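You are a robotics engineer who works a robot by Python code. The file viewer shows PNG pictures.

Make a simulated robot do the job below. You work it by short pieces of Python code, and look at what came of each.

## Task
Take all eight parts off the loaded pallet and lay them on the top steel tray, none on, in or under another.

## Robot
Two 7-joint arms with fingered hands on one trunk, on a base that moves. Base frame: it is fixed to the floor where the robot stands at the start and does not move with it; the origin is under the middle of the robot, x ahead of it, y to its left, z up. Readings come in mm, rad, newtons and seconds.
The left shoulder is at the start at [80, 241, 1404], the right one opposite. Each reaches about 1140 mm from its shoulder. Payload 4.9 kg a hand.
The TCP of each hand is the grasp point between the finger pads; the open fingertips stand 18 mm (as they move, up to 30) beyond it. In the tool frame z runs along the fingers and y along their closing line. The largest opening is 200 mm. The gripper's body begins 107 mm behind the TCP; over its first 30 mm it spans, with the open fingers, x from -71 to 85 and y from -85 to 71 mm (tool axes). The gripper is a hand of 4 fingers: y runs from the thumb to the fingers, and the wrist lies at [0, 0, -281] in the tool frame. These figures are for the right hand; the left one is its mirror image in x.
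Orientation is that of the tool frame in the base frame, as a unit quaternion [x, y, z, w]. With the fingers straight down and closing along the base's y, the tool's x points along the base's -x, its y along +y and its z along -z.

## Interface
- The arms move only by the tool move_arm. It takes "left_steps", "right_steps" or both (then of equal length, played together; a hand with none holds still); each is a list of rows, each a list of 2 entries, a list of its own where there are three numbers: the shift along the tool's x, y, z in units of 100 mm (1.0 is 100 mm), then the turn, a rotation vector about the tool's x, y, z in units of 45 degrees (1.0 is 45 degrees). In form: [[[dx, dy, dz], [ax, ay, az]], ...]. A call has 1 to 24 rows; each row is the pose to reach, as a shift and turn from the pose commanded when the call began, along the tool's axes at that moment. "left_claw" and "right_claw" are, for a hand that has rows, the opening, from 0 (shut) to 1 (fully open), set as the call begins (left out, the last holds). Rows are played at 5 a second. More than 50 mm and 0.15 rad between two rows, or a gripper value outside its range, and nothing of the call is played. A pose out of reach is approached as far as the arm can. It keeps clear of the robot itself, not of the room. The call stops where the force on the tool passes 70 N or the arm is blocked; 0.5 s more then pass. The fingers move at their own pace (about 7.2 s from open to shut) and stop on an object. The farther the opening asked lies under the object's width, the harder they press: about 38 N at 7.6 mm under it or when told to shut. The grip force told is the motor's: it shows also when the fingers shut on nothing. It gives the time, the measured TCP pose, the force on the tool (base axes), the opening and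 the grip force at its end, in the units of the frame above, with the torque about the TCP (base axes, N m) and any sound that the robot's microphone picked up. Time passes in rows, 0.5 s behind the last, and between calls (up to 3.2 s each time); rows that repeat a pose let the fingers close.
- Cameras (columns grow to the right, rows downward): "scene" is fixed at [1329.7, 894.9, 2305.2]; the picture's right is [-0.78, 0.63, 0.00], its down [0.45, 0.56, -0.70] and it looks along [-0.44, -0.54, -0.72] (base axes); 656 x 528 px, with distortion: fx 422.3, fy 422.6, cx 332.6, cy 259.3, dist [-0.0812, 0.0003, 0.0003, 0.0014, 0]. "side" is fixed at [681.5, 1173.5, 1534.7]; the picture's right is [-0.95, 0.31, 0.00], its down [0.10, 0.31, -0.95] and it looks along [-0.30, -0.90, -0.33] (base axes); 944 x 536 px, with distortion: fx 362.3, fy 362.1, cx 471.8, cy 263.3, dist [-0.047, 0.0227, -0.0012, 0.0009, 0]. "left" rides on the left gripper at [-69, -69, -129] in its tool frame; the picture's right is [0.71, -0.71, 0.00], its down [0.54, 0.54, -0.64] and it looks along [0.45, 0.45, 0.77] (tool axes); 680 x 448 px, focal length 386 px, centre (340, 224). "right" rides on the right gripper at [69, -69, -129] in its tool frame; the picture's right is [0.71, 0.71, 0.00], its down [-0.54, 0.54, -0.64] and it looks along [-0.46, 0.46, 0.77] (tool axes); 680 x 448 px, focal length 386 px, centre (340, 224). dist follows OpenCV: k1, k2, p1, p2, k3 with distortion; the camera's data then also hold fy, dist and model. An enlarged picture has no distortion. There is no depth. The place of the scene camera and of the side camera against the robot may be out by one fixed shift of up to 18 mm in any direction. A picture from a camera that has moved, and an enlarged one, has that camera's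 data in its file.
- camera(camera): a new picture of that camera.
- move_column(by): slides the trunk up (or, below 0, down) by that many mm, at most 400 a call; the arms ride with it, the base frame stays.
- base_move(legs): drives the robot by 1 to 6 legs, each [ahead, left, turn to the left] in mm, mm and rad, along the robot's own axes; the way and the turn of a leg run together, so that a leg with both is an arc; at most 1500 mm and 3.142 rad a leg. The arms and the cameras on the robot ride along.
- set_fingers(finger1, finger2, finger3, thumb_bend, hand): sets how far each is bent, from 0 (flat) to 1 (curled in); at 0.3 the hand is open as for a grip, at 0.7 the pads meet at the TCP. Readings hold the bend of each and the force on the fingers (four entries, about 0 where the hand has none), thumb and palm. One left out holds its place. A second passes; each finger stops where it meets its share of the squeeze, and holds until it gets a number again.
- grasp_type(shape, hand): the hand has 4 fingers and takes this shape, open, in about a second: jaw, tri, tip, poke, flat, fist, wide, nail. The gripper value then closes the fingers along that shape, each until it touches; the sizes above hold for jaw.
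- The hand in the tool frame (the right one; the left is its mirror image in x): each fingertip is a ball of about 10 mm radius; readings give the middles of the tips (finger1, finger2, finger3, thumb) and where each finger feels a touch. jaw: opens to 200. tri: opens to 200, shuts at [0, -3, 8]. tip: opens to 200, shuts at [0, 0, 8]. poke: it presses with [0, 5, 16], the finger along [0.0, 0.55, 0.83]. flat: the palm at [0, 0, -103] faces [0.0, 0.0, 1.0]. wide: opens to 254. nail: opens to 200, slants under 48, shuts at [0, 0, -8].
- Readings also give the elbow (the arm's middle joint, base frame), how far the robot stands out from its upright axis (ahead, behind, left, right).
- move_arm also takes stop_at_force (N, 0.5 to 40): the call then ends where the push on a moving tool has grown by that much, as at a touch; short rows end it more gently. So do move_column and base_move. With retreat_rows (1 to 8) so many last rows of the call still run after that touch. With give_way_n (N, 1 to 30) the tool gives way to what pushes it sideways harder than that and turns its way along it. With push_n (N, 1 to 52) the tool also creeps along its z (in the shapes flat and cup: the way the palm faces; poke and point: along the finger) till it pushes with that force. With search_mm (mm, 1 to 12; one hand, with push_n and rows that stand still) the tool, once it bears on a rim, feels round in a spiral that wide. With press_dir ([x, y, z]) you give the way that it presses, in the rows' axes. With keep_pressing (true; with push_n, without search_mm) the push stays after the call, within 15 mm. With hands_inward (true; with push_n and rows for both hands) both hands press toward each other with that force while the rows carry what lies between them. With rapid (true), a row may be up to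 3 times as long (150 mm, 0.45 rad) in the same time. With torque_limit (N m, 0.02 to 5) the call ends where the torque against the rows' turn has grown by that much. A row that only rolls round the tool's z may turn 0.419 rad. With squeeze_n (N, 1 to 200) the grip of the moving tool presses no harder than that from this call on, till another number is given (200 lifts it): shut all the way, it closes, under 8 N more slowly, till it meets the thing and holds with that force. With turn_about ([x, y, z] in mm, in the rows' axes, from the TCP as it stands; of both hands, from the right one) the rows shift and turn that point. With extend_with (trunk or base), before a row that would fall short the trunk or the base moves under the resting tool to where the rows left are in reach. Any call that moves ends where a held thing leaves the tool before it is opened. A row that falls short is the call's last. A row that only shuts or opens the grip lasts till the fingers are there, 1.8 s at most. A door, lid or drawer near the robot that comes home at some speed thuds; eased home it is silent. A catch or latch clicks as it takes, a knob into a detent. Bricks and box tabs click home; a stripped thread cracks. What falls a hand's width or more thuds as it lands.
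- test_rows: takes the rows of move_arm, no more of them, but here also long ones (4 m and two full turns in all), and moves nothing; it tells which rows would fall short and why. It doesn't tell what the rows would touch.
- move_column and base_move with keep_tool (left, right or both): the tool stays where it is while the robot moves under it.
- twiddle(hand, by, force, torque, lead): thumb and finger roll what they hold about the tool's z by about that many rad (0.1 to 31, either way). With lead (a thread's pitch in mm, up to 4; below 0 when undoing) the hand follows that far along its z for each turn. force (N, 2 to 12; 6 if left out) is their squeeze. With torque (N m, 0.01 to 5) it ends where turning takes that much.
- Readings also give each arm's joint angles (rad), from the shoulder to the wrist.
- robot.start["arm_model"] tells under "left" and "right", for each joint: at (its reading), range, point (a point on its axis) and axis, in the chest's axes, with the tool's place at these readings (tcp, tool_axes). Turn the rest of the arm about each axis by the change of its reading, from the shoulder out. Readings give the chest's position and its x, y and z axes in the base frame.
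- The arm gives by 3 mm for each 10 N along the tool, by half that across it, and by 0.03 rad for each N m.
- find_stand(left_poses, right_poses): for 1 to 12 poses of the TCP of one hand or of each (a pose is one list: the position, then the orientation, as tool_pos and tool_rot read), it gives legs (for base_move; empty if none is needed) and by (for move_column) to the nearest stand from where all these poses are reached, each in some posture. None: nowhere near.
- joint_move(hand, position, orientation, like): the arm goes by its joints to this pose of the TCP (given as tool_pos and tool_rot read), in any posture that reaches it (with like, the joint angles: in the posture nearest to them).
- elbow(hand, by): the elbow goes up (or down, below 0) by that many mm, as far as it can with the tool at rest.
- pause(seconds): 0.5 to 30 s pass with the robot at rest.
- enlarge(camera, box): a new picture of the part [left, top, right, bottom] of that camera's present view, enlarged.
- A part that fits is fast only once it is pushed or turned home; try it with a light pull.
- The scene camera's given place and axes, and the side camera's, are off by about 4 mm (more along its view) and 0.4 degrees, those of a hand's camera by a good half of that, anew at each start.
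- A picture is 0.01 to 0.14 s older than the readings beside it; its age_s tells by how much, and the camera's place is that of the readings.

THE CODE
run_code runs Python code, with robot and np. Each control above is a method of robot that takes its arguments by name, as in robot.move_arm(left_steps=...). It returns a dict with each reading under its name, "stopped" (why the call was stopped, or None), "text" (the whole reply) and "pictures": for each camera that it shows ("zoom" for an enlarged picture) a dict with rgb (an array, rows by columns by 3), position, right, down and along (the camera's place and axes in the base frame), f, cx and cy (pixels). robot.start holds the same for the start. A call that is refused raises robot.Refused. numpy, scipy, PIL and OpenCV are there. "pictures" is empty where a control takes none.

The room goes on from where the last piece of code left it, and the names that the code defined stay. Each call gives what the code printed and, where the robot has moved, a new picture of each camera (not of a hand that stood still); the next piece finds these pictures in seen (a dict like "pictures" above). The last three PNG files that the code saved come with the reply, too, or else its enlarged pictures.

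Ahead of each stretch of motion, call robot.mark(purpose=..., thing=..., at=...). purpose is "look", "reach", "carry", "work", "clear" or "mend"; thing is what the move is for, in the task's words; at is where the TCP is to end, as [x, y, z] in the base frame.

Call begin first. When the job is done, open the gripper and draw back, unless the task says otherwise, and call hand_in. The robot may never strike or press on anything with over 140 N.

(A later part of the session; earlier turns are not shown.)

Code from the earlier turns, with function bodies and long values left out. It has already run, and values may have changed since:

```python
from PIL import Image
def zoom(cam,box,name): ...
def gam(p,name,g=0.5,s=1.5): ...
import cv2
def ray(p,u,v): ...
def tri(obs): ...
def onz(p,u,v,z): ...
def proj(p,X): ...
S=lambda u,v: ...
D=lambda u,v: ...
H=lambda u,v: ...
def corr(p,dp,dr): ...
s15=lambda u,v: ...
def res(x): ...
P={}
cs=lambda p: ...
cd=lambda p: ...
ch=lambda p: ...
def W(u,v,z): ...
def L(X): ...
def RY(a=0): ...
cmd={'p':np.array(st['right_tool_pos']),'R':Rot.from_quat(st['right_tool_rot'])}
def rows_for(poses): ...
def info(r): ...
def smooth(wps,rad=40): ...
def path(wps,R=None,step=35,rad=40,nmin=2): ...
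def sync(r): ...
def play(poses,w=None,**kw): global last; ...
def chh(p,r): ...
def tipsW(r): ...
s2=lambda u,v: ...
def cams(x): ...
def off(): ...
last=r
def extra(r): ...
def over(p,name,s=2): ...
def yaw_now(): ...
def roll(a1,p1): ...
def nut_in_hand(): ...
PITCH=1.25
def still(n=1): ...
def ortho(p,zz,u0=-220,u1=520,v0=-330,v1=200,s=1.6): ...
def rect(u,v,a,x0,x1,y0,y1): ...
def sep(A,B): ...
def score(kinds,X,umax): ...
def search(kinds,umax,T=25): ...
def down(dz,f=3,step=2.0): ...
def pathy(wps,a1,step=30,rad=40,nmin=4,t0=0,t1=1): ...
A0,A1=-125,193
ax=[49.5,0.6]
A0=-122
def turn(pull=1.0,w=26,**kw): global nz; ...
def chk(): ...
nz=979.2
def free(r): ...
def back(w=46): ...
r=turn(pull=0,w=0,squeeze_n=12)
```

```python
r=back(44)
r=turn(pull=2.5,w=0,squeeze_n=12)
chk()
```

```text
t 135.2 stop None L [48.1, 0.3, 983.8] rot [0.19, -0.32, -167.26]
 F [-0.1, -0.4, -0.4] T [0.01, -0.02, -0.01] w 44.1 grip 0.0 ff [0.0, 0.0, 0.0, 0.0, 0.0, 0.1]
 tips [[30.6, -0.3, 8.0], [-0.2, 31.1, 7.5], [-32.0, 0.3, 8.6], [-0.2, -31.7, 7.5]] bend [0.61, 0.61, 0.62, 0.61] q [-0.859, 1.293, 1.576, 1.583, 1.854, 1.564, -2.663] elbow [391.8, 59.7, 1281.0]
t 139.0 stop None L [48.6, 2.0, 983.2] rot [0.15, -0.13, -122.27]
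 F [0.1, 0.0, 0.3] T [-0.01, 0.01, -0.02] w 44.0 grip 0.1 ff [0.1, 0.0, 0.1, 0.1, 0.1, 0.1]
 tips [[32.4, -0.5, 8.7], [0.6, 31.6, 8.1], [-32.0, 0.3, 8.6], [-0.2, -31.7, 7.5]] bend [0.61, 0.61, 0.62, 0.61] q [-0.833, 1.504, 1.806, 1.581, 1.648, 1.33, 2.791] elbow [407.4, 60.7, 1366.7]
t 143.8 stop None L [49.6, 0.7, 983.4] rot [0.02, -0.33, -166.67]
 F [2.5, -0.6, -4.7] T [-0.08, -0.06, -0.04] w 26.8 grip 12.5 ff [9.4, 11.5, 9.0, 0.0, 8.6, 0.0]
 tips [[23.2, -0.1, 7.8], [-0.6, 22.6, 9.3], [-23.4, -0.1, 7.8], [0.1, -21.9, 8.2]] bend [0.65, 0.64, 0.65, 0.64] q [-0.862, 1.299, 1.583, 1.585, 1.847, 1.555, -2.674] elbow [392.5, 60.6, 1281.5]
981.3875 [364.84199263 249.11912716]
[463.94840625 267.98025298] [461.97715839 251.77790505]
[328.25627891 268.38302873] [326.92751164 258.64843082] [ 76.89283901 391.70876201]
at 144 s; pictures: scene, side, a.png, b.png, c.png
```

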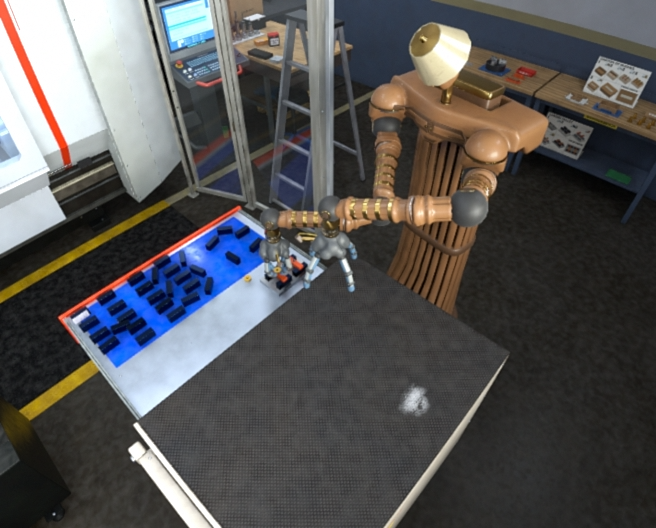

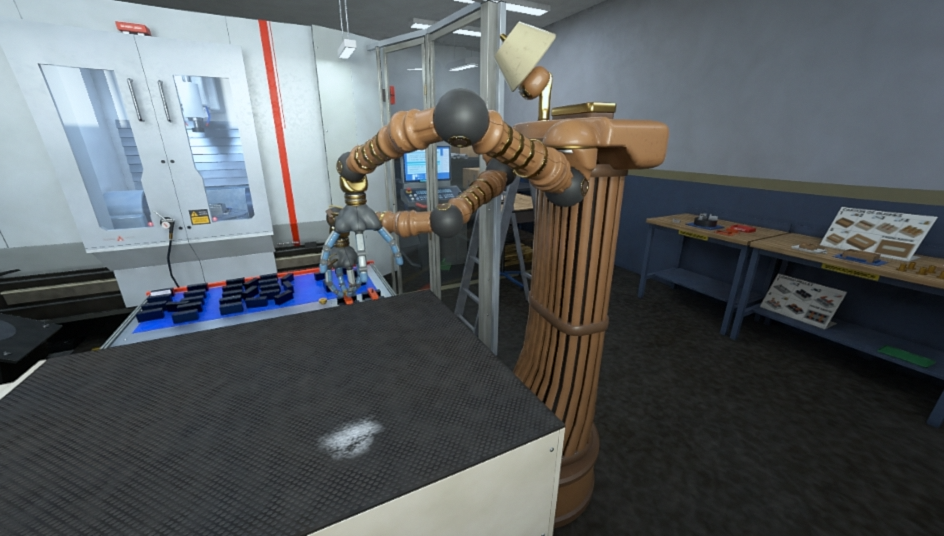

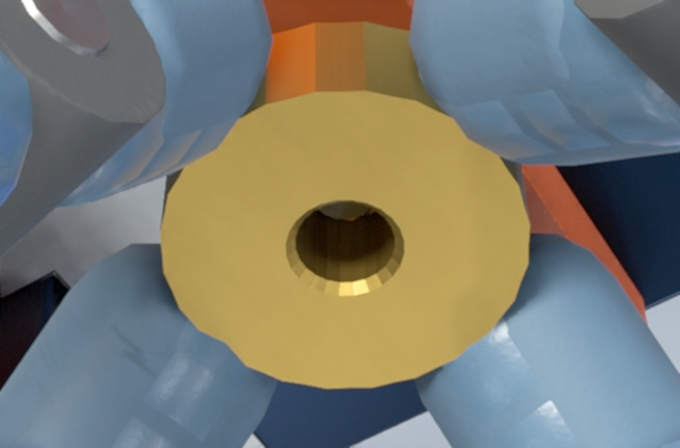

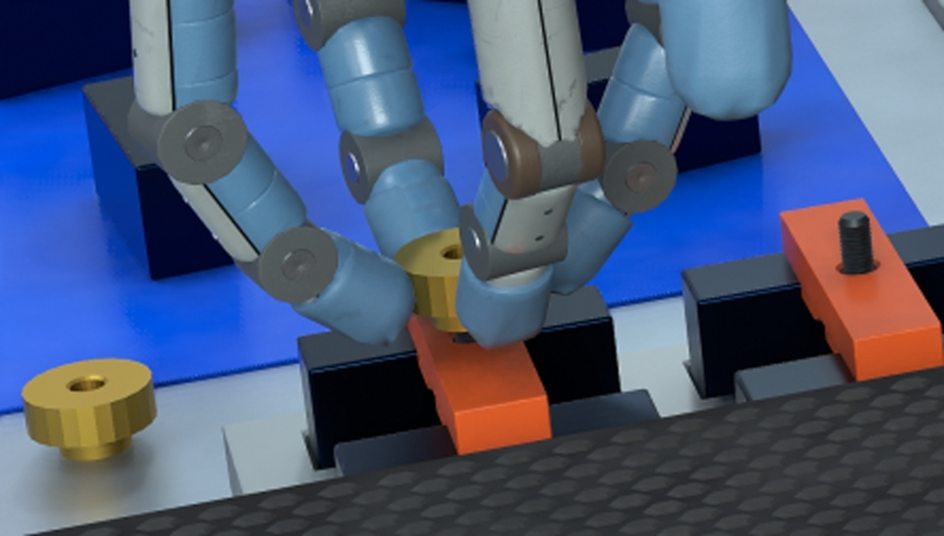

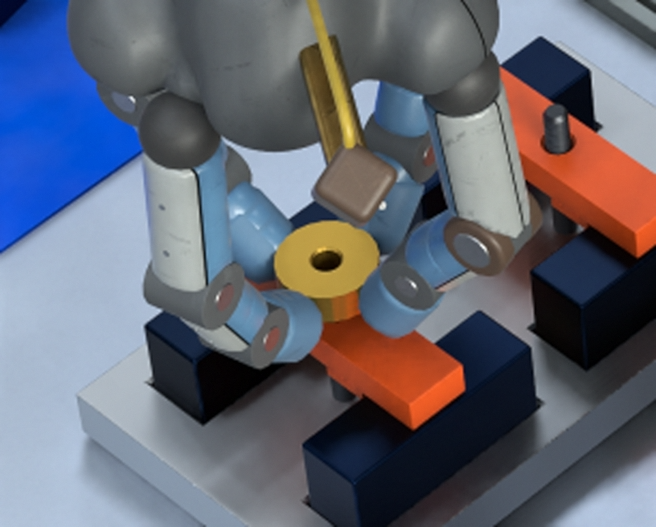

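```python
r=back(44)
r=turn(pull=2.5,w=0,squeeze_n=12)
chk()
```

```text
t 145.4 stop None L [49.2, 0.5, 983.6] rot [0.02, -0.33, -166.67]
 F [-0.3, -0.1, 1.0] T [0.01, 0.03, 0.01] w 43.1 grip 0.1 ff [0.0, 0.0, 0.0, 0.1, 0.0, 0.1]
 tips [[30.0, -0.4, 8.3], [0.2, 31.6, 8.2], [-30.9, 0.0, 7.0], [-0.1, -30.3, 8.4]] bend [0.61, 0.61, 0.62, 0.61] q [-0.859, 1.297, 1.581, 1.581, 1.845, 1.555, -2.672] elbow [392.9, 55.2, 1282.5]
t 149.3 stop None L [49.6, 0.8, 982.9] rot [0.42, 0.03, -122.02]
 F [0.0, 0.2, -0.6] T [0.0, 0.04, 0.04] w 43.7 grip 0.1 ff [0.1, 0.1, 0.0, 0.0, 0.0, 0.0]
 tips [[30.0, -0.4, 8.3], [0.2, 31.6, 8.2], [-30.9, 0.0, 7.0], [-0.1, -30.3, 8.4]] bend [0.61, 0.61, 0.62, 0.61] q [-0.831, 1.508, 1.813, 1.581, 1.646, 1.325, 2.787] elbow [408.2, 62.5, 1368.0]
t 154.6 stop None L [49.0, 0.1, 987.1] rot [0.68, -0.12, -167.03]
 F [-0.6, 0.4, -1.0] T [-0.05, 0.0, 0.0] w 25.3 grip 8.5 ff [8.0, 8.1, 7.2, 0.1, 8.7, 0.0]
 tips [[23.1, -0.4, 8.0], [0.6, 22.7, 8.3], [-22.8, 0.1, 8.6], [0.4, -21.3, 8.2]] bend [0.65, 0.65, 0.65, 0.65] q [-0.859, 1.314, 1.593, 1.588, 1.836, 1.546, -2.679] elbow [395.9, 61.1, 1287.3]
982.48125 [337.26676392 240.14680748]
[463.94840625 267.98025298] [461.48511583 247.73364206]
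[328.25627891 268.38302873] [326.59553346 256.2163464 ] [ 76.89283901 391.70876201]
at 155 s; pictures: scene, right, side, a.png, b.png, c.png
```

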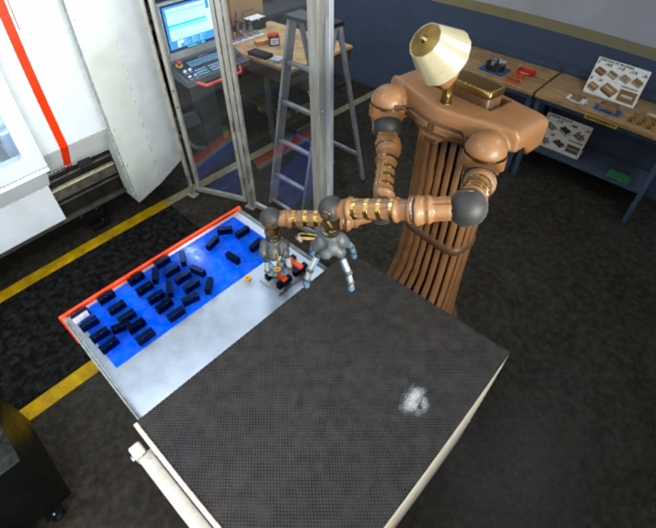

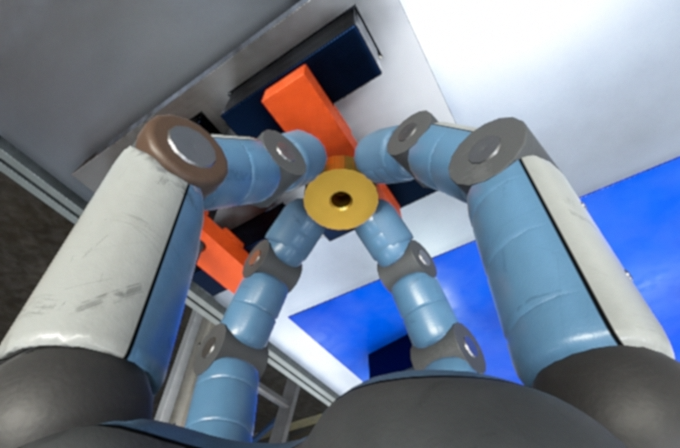

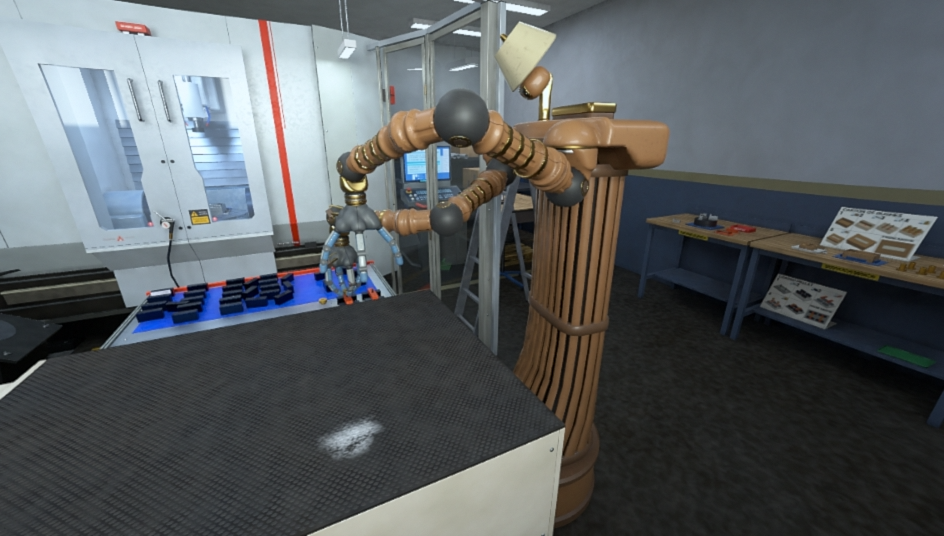

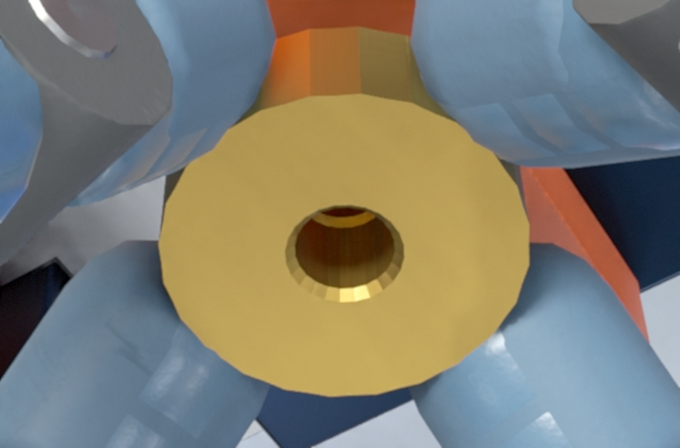

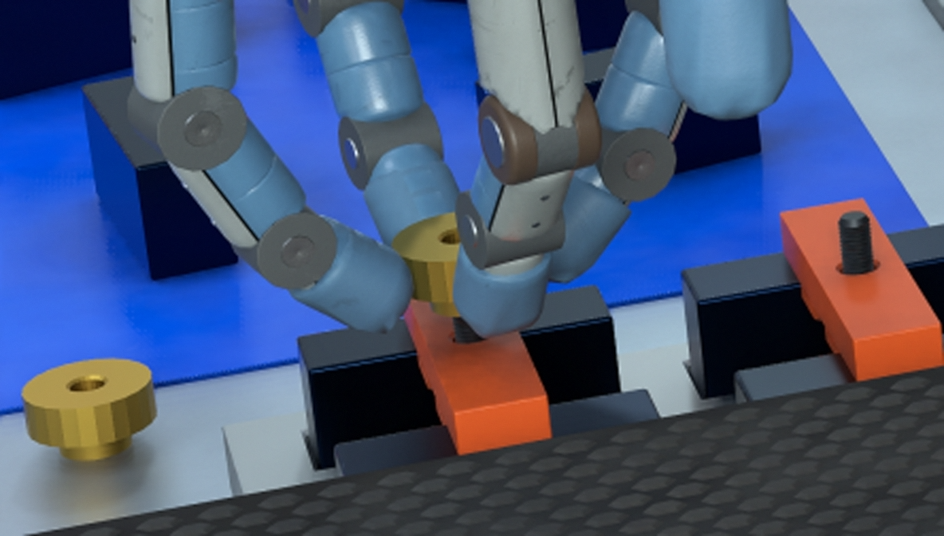

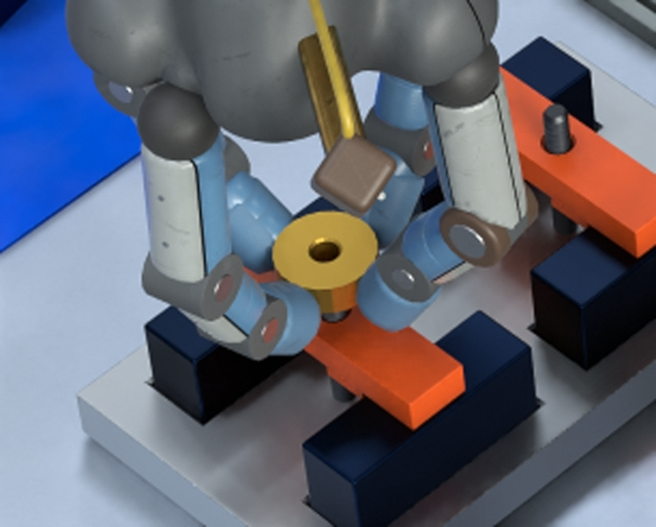

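```python
def carry(wps,a1,step=30,rad=40):
    a0=yaw_now();n=int(np.ceil(np.radians(abs(a1-a0))/.145*1.22))
    return pathy(wps,a1,step,rad,nmin=max(4,n))
tg=(83,-116)
robot.mark(purpose='carry',thing='far brass nut',at=W(*tg,919).tolist())
p0=cmd['p'].copy()
r=play([(p0+[0,0,d],cmd['R']) for d in (4,9,13)],stop_at_force=8)
if not r['stopped']:
    r=play(carry([W(*ax,1012),W(*tg,1008),W(*tg,927)],143,rad=[10,35]))
    r=down(14)
    zt=zoom('scene',[235,255,285,295],'b.png')
```

```text
t 155.7 stop None L [47.9, -0.5, 1000.2] rot [0.68, -0.12, -167.14]
 F [-0.4, -0.8, -1.4] T [0.04, 0.0, 0.02] w 24.9 grip 12.2 ff [9.4, 9.8, 8.0, 0.0, 10.1, 0.0]
 tips [[23.1, -0.4, 8.0], [0.6, 22.7, 8.3], [-22.8, 0.1, 8.6], [0.4, -21.3, 8.2]] bend [0.65, 0.65, 0.65, 0.65] q [-0.862, 1.328, 1.581, 1.6, 1.822, 1.56, -2.683] elbow [394.1, 57.9, 1299.9]
t 158.3 stop None L [80.7, -117.5, 925.5] rot [0.02, -0.3, 142.94]
 F [-0.2, 0.4, -0.5] T [0.04, 0.01, 0.01] w 25.5 grip 11.9 ff [11.2, 11.8, 10.4, 0.0, 12.5, 0.0]
 tips [[22.5, -0.4, 7.6], [0.6, 22.7, 8.3], [-22.7, -0.1, 7.1], [0.4, -21.3, 8.2]] bend [0.65, 0.65, 0.65, 0.65] q [-0.585, 1.304, 1.665, 1.342, 1.819, 1.419, -1.857] elbow [462.1, -38.4, 1279.9]
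t 159.9 stop stopped in row 5 (right hand): the force on the tool changed by as much as was asked; the commanded pose now lies on the row's line, as far along as the tool got L [81.3, -117.3, 920.4] rot [0.02, -0.3, 142.94]
 F [0.0, 0.2, -1.0] T [-0.02, 0.01, 0.0] w 25.5 grip 12.3 ff [11.8, 12.6, 9.9, 0.1, 12.2, 0.0]
 tips [[22.5, -0.4, 7.6], [0.6, 22.7, 8.3], [-22.2, 0.3, 6.9], [0.4, -21.3, 8.2]] bend [0.65, 0.65, 0.65, 0.65] q [-0.581, 1.297, 1.669, 1.332, 1.824, 1.412, -1.854] elbow [463.8, -39.9, 1278.2]
at 160 s; pictures: scene, right, side, b.png
```

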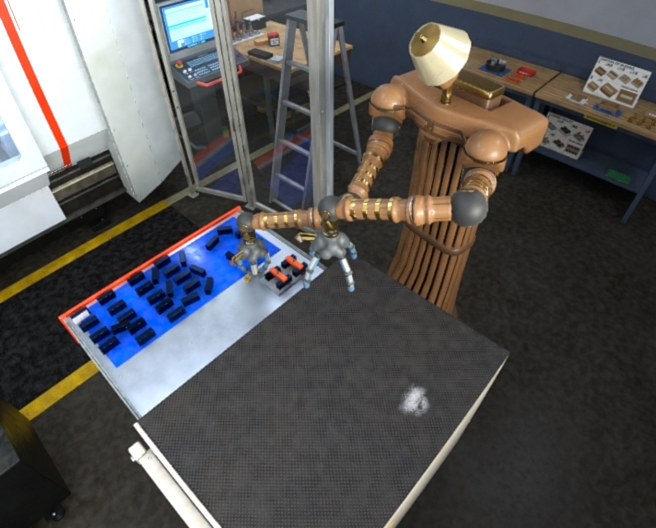

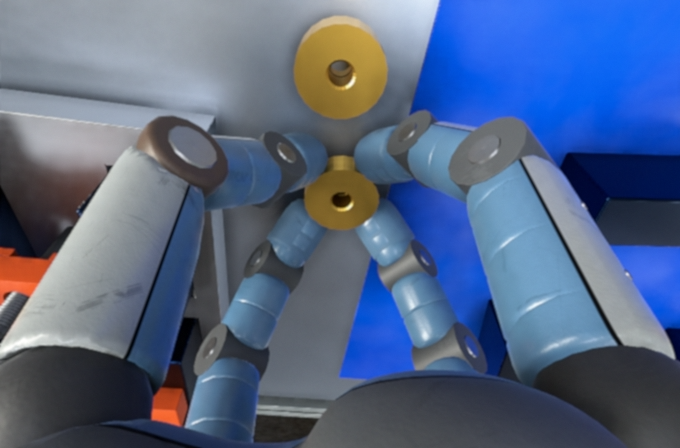

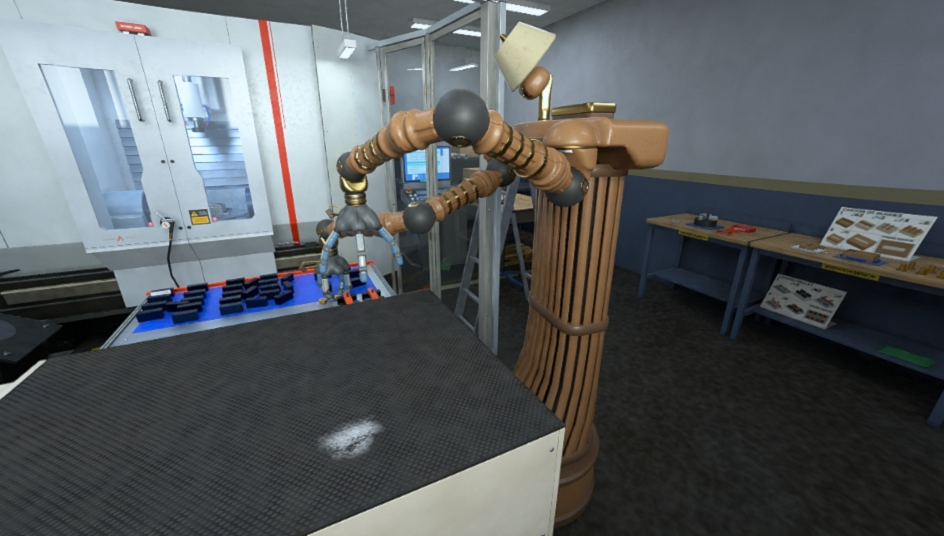

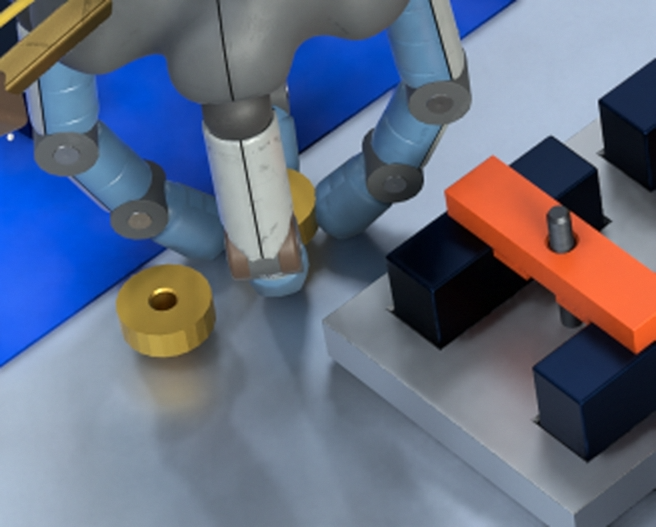

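```python
robot.mark(purpose='clear',thing='far brass nut',at=W(*tg,990).tolist())
r=play(still(1),w=44,squeeze_n=200);assert max(r['right_finger forces'])<.6
robot.mark(purpose='reach',thing='far orange strap on the pallet',at=W(49,0,965).tolist())
ax=[50.0,0.5]
r=play(pathy([W(*tg,1002),W(*ax,1005),W(*ax,984)],135,rad=[30,18]),w=50)
def look(ptsL,box=[220,80,460,270],name='a.png'):
    h=zoom('right',box,name);p=chh(h,last);s=1.5
    im=cv2.resize(((p['rgb']/255.)**.6*255).astype(np.uint8),None,fx=s,fy=s,interpolation=cv2.INTER_CUBIC)
    for X in ptsL:
        q=(proj(p,W(*X))+.5)*s-.5;cv2.circle(im,(int(round(q[0])),int(round(q[1]))),3,(0,255,0),-1)
    for X in tipsW(last):
        q=(proj(p,X)+.5)*s-.5;cv2.circle(im,(int(round(q[0])),int(round(q[1]))),3,(255,0,255),-1)
    Image.fromarray(im).save(name);return p
def corners(u,v,hu,hv,z):return [(u+a*hu,v+b*hv,z) for a in(-1,1) for b in(-1,1)]
p=look(corners(48.9,0,10.75,45.5,958.8)+[(48.8,-.2,972.6)])
print([L(t) for t in tipsW(last)])
```

```text
t 161.4 stop None L [82.0, -116.8, 920.3] rot [0.02, -0.3, 142.94]
 F [0.2, 0.5, 3.2] T [-0.08, 0.04, 0.03] w 45.3 grip 0.1 ff [0.0, 3.2, 0.0, 0.1, 0.1, 0.1]
 tips [[31.7, 0.9, 7.6], [-0.2, 34.8, 7.4], [-31.7, -0.6, 8.3], [0.1, -32.3, 7.9]] bend [0.61, 0.6, 0.61, 0.61] q [-0.581, 1.297, 1.669, 1.332, 1.822, 1.412, -1.854] elbow [463.8, -39.9, 1278.2]
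Traceback (most recent call last):
  File "code35", line 2, in <module>
    r=play(still(1),w=44,squeeze_n=200);assert max(r['right_finger forces'])<.6
                                               ^^^^^^^^^^^^^^^^^^^^^^^^^^^^^^^^
AssertionError
at 161 s; pictures: scene, right, side
```

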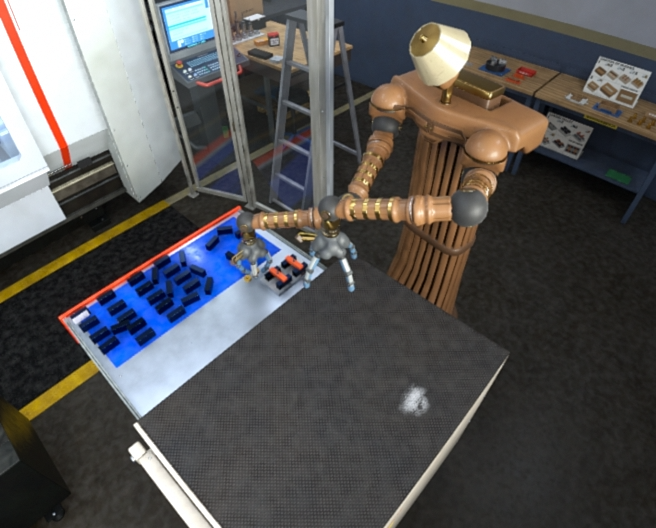

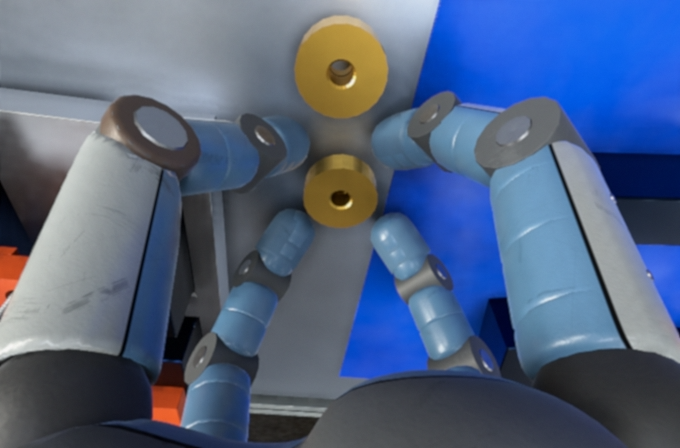

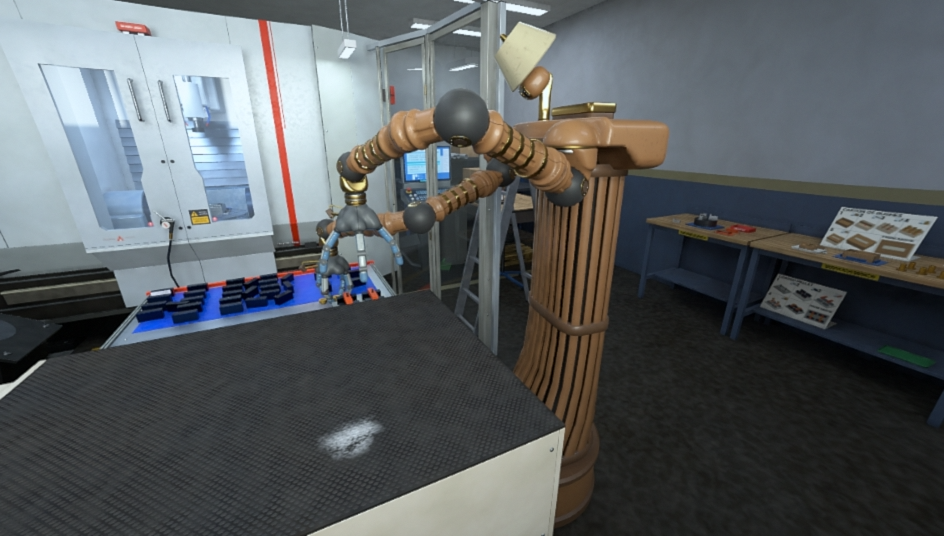

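```python
print([ (k,v) for k,v in r.items() if 'touch' in k])
robot.mark(purpose='reach',thing='far orange strap on the pallet',at=W(49,0,965).tolist())
ax=[50.0,0.5]
r=play(pathy([W(*tg,1004),W(*ax,1007),W(*ax,984)],135,rad=[30,18]),w=50)
def look(ptsL,box=[220,80,460,270],name='a.png'):
    h=zoom('right',box,name);p=chh(h,last);s=1.5
    im=cv2.resize(((p['rgb']/255.)**.6*255).astype(np.uint8),None,fx=s,fy=s,interpolation=cv2.INTER_CUBIC)
    for X in ptsL:
        q=(proj(p,W(*X))+.5)*s-.5;cv2.circle(im,(int(round(q[0])),int(round(q[1]))),3,(0,255,0),-1)
    for X in tipsW(last):
        q=(proj(p,X)+.5)*s-.5;cv2.circle(im,(int(round(q[0])),int(round(q[1]))),3,(255,0,255),-1)
    Image.fromarray(im).save(name);return p
def corners(u,v,hu,hv,z):return [(u+a*hu,v+b*hv,z) for a in(-1,1) for b in(-1,1)]
p=look(corners(48.9,0,10.75,45.5,958.8)+[(48.8,-.2,972.6)])
print([L(t) for t in tipsW(last)])
zs=zoom('side',[320,280,370,308],'b.png')
```

```text
[('right_touch', [None, [0.6, 32.8, 17.3], None, None])]
t 163.8 stop None L [48.7, 1.0, 983.1] rot [-0.29, -0.02, 135.07]
 F [-0.3, -1.0, 0.4] T [0.03, -0.04, -0.02] w 49.6 grip 0.0 ff [0.1, 0.0, 0.0, 0.0, 0.0, 0.1]
 tips [[35.1, 0.4, 8.6], [0.1, 34.1, 7.9], [-35.0, -0.4, 8.4], [0.4, -34.7, 8.2]] bend [0.6, 0.6, 0.6, 0.6] q [-0.855, 1.381, 1.67, 1.583, 1.768, 1.468, -1.681] elbow [395.2, 62.3, 1314.0]
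[array([ 73.3, -24. , 974.6]), array([ 24.7, -23.2, 975.2]), array([ 24.2,  26. , 974.6]), array([ 73.5,  25.3, 974.9])]
at 164 s; pictures: scene, right, side, a.png, b.png
```

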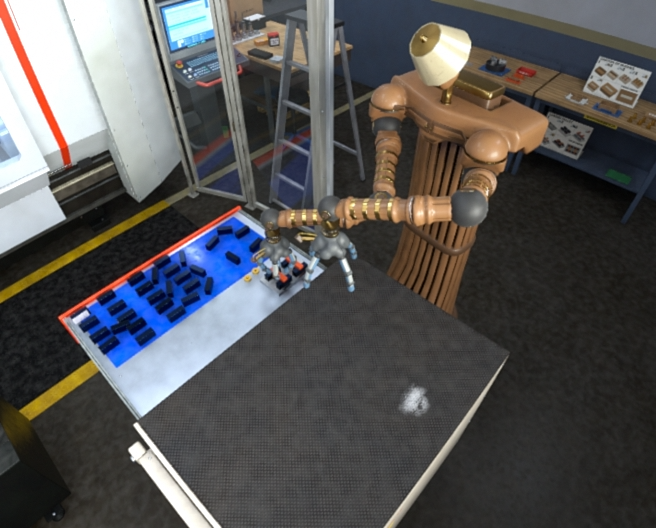

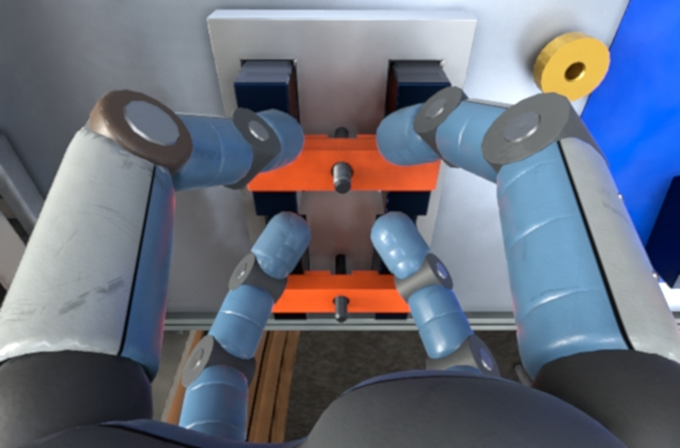

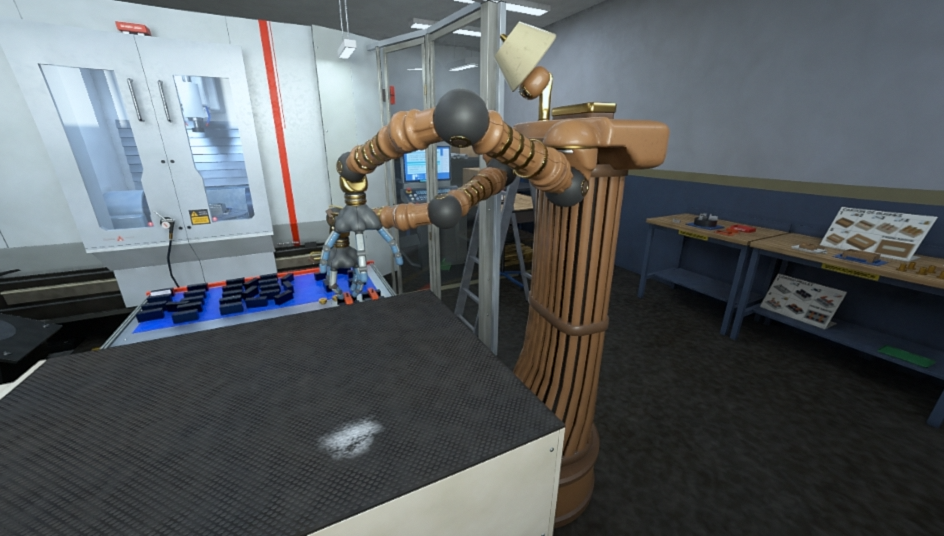

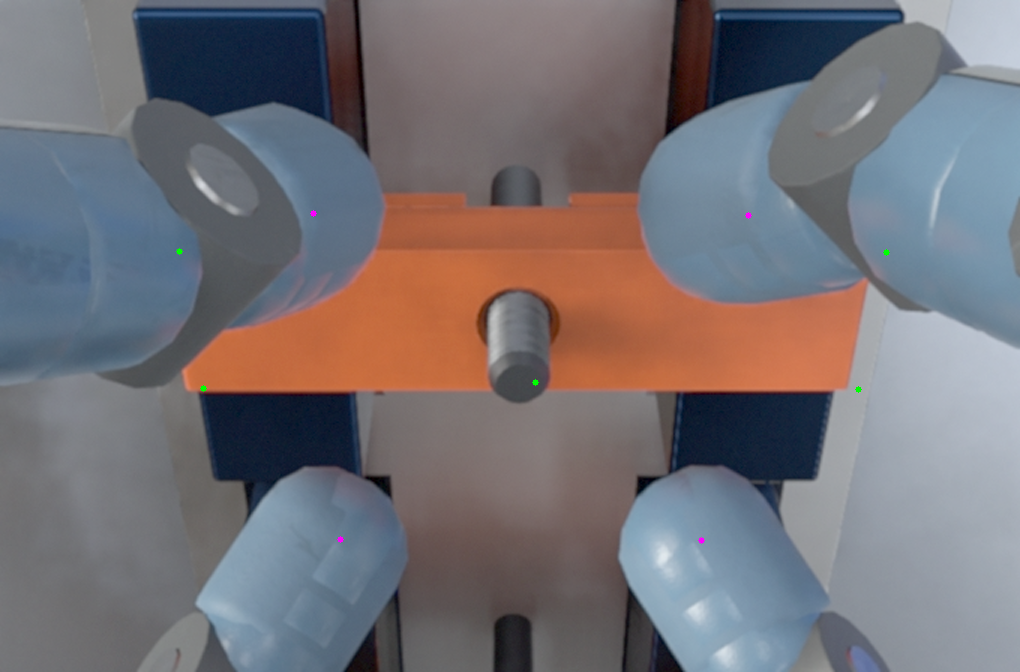

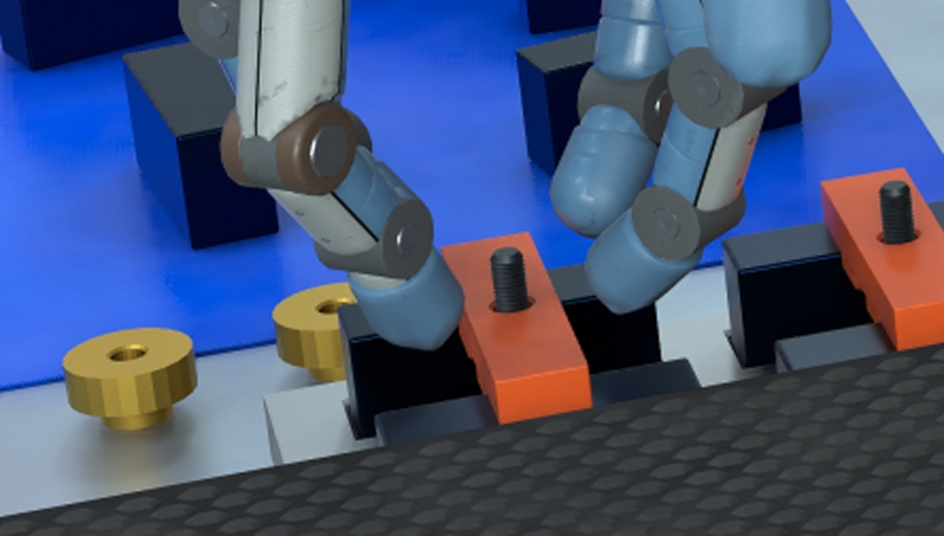

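```python
def touchdown(zs_,f=2.5):
    p0=cmd['p'].copy();R=cmd['R']
    r=play([(np.r_[p0[:2],z],R) for z in zs_],stop_at_force=f)
    if r['stopped']:cmd['p']=np.r_[p0[:2],r['right_tool_pos'][2]];cmd['R']=R
    return r
r=touchdown([980,975,971,968,966,964.5,963.5])
r=play(still(1),w=0,squeeze_n=10);print(r.get('right_touch'))
p=look(corners(48.9,0,10.75,45.5,958.8)+[(48.8,-.2,972.6)])
zs=zoom('side',[320,280,370,308],'b.png')
```

```text
t 165.6 stop stopped in row 6 (right hand): the force on the tool changed by as much as was asked; the commanded pose now lies on the row's line, as far along as the tool got L [50.4, -0.4, 966.9] rot [-0.15, -0.01, 135.07]
 F [0.4, -0.1, 0.4] T [0.0, 0.02, -0.01] w 49.7 grip 0.2 ff [0.0, 0.1, 0.1, 0.0, 0.0, 0.0]
 tips [[35.1, 0.4, 8.6], [0.1, 34.1, 7.9], [-33.9, -0.4, 7.9], [0.0, -34.2, 8.2]] bend [0.6, 0.6, 0.6, 0.6] q [-0.848, 1.363, 1.688, 1.564, 1.784, 1.45, -1.676] elbow [399.1, 58.1, 1309.8]
t 167.1 stop None L [48.2, 1.3, 964.8] rot [-0.29, -0.02, 135.07]
 F [-0.5, 1.0, 1.1] T [-0.01, -0.03, 0.02] w 32.0 grip 9.4 ff [6.8, 7.0, 8.2, 0.0, 8.8, 0.0]
 tips [[22.6, -2.4, 6.4], [-2.1, 24.8, 6.2], [-24.9, 2.9, 7.4], [-0.6, -23.6, 8.0]] bend [0.65, 0.65, 0.64, 0.64] q [-0.852, 1.363, 1.689, 1.567, 1.785, 1.449, -1.676] elbow [399.2, 60.0, 1305.8]
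[[18.8, 2.9, 7.2], [2.1, 19.3, 7.4], [-19.4, -2.8, 6.8], [-4.6, -19.4, 8.1]]
at 167 s; pictures: scene, right, side, a.png, b.png
```

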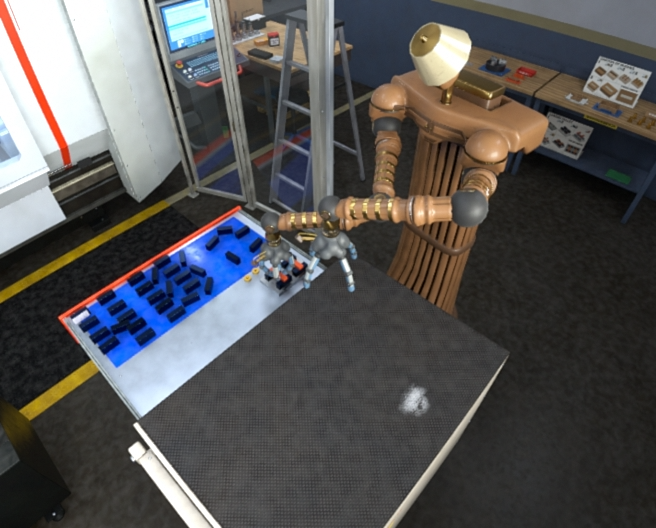

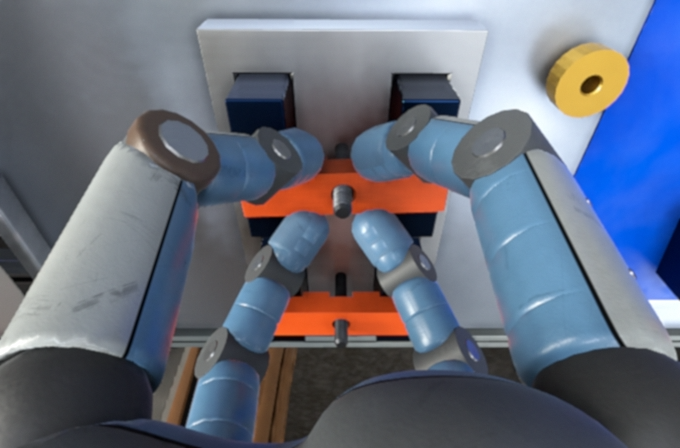

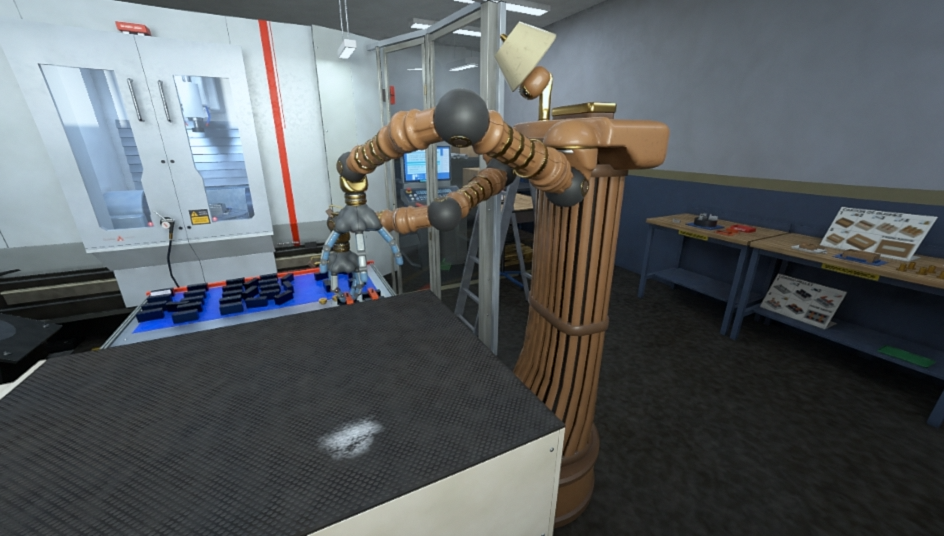

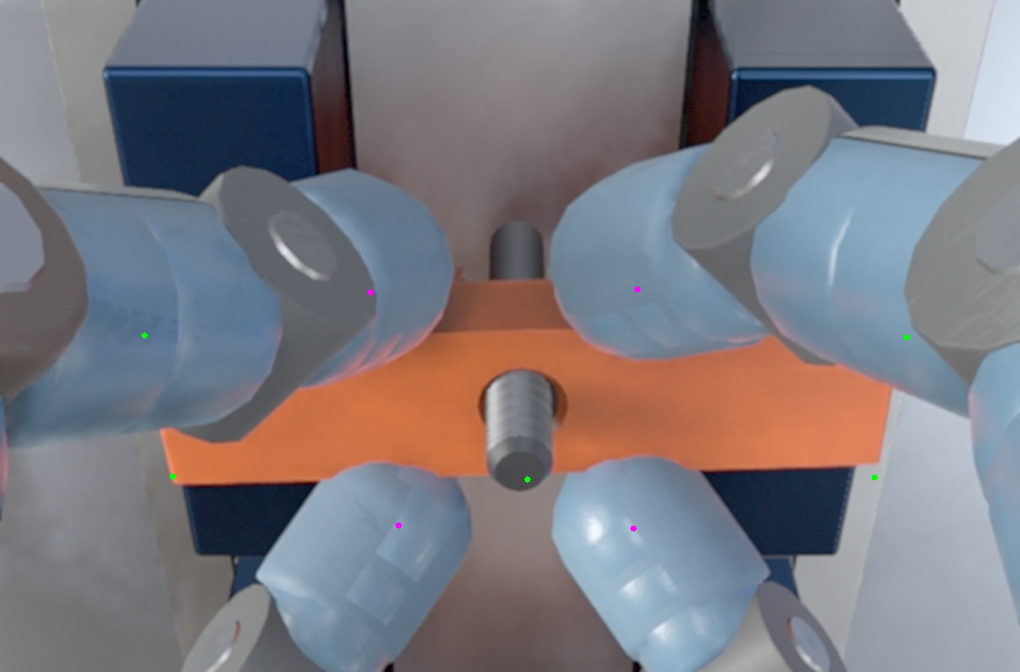

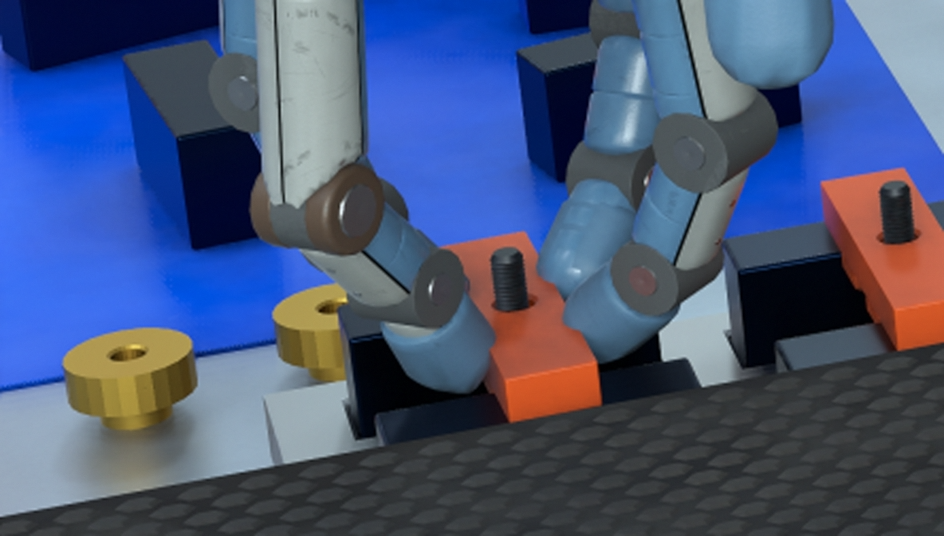

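```python
tg=(212,-116)
robot.mark(purpose='carry',thing='far orange strap',at=W(*tg,924).tolist())
print(robot.test_rows(right_steps=rows_for([(W(*tg,1005),RY(45)),(W(*tg,920),RY(45))]))['text'])
p0=cmd['p'].copy()
r=play([(p0+[0,0,d],cmd['R']) for d in (3,8,13,18,23,28)],stop_at_force=10);print(r.get('right_touch'))
p=look([]);zs=zoom('side',[320,274,370,302],'b.png')
```

```text
every row is in reach
right fingertips at the last pose, as now bent (base frame): [[900.0, -297.0, 912.0], [894.0, -261.0, 912.0], [925.0, -255.0, 912.0], [932.0, -291.0, 911.0]]
t 168.8 stop None L [48.3, 0.8, 993.9] rot [-0.29, -0.02, 135.07]
 F [-0.7, 0.2, -2.0] T [-0.01, 0.02, 0.03] w 31.6 grip 9.6 ff [9.1, 9.1, 11.7, 0.0, 11.4, 0.0]
 tips [[22.6, -2.4, 6.4], [-2.1, 24.8, 6.2], [-24.5, 2.0, 6.7], [-0.6, -23.6, 8.0]] bend [0.65, 0.64, 0.64, 0.64] q [-0.857, 1.395, 1.663, 1.592, 1.754, 1.478, -1.686] elbow [399.3, 62.4, 1321.1]
[[18.0, 2.5, 6.7], [3.1, 19.5, 6.5], [-20.0, -2.6, 6.4], [-6.1, -19.1, 8.4]]
at 169 s; pictures: scene, right, side, a.png, b.png
```

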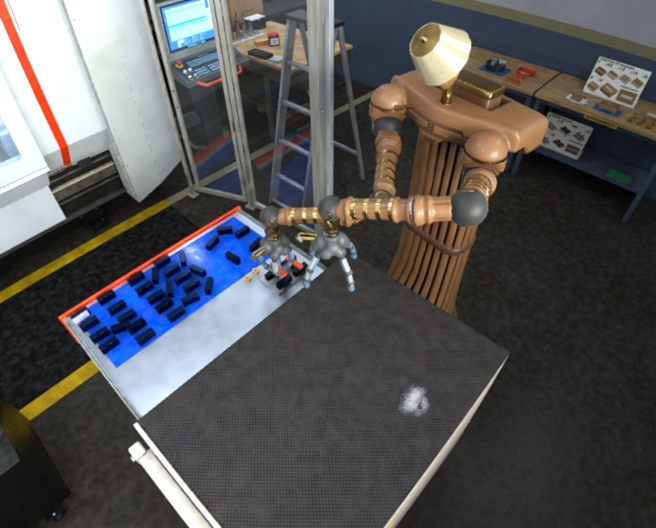

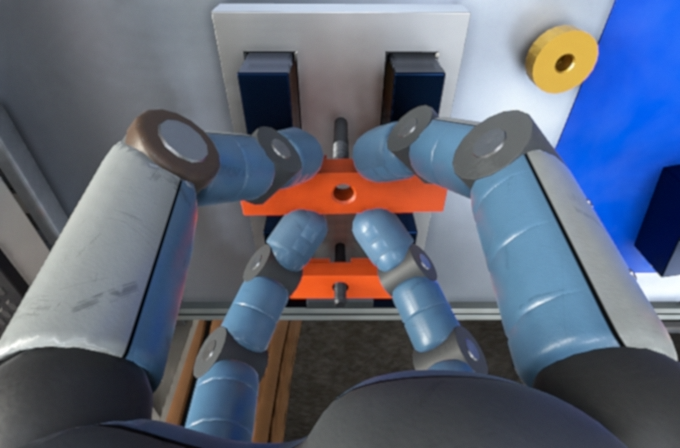

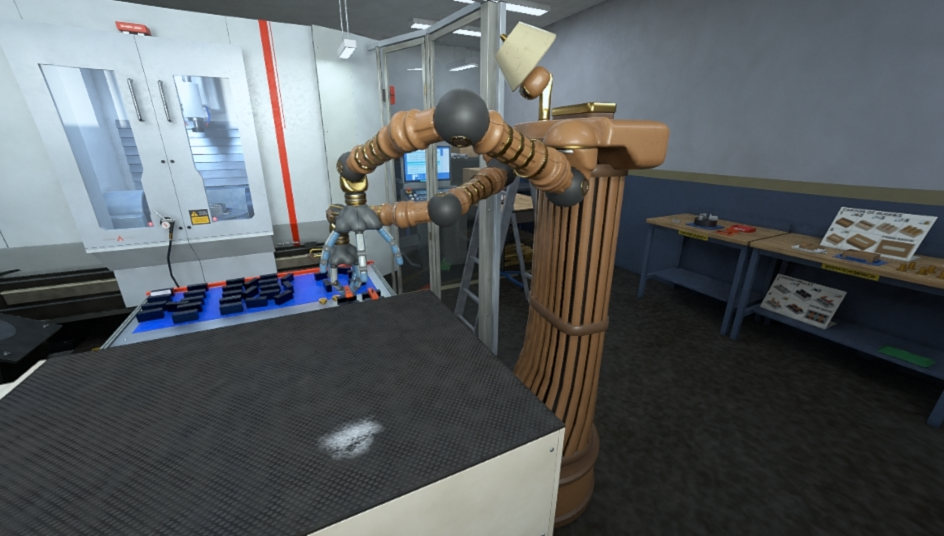

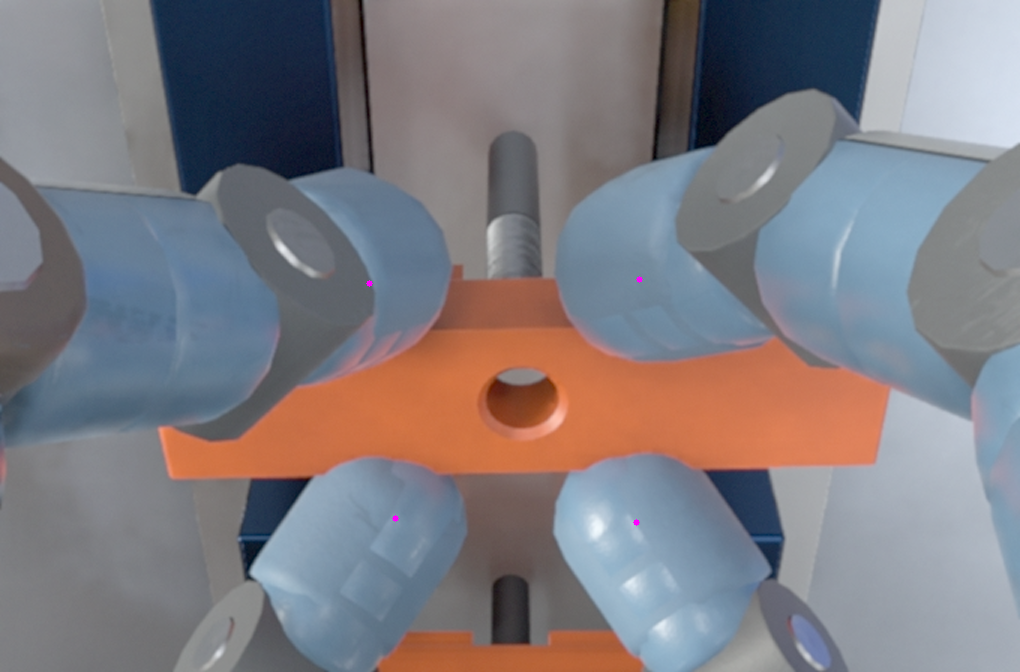

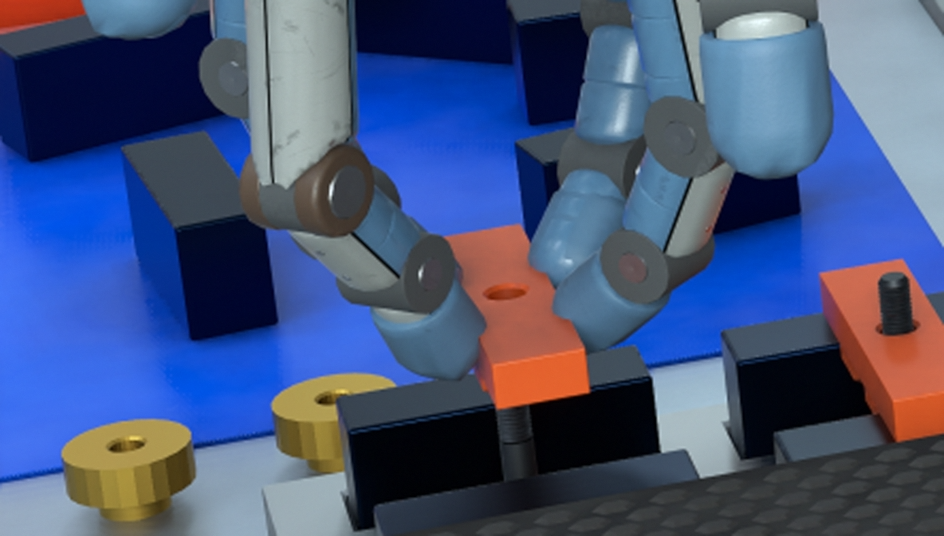

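```python
r=play(carry([W(*ax,1008),W(*tg,985),W(*tg,932)],44,rad=[8,35]))
if not r['stopped']:r=down(14)
print(r.get('right_touch'))
p=look([]);zs=zoom('side',[285,283,335,311],'b.png')
```

```text
t 172.8 stop None L [210.7, -116.2, 931.6] rot [0.13, -0.11, 44.22]
 F [0.2, 0.8, -1.8] T [-0.02, -0.02, 0.03] w 32.8 grip 9.7 ff [10.3, 10.2, 11.8, 0.0, 11.8, 0.1]
 tips [[23.0, -1.0, 7.5], [-2.8, 25.1, 7.4], [-24.3, 2.5, 7.1], [0.4, -23.6, 6.5]] bend [0.65, 0.64, 0.64, 0.63] q [-0.25, 1.361, 1.642, 0.602, 1.639, 1.353, 0.286] elbow [513.0, -172.9, 1307.9]
t 174.6 stop stopped in row 6 (right hand): the force on the tool changed by as much as was asked; the commanded pose now lies on the row's line, as far along as the tool got L [209.1, -114.9, 924.8] rot [0.23, 0.02, 44.22]
 F [-0.9, -0.7, -0.7] T [0.01, 0.03, 0.01] w 33.2 grip 9.9 ff [10.7, 10.8, 12.1, 0.0, 11.9, 0.0]
 tips [[23.0, -1.0, 7.5], [-2.2, 24.5, 7.0], [-24.3, 2.5, 7.1], [0.4, -23.6, 6.5]] bend [0.65, 0.65, 0.64, 0.63] q [-0.241, 1.351, 1.644, 0.581, 1.637, 1.346, 0.298] elbow [513.1, -177.6, 1302.9]
[[17.6, 3.7, 7.3], [3.1, 19.1, 6.5], [-20.1, -3.4, 6.1], [-4.1, -19.3, 7.1]]
at 175 s; pictures: scene, right, side, a.png, b.png
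```

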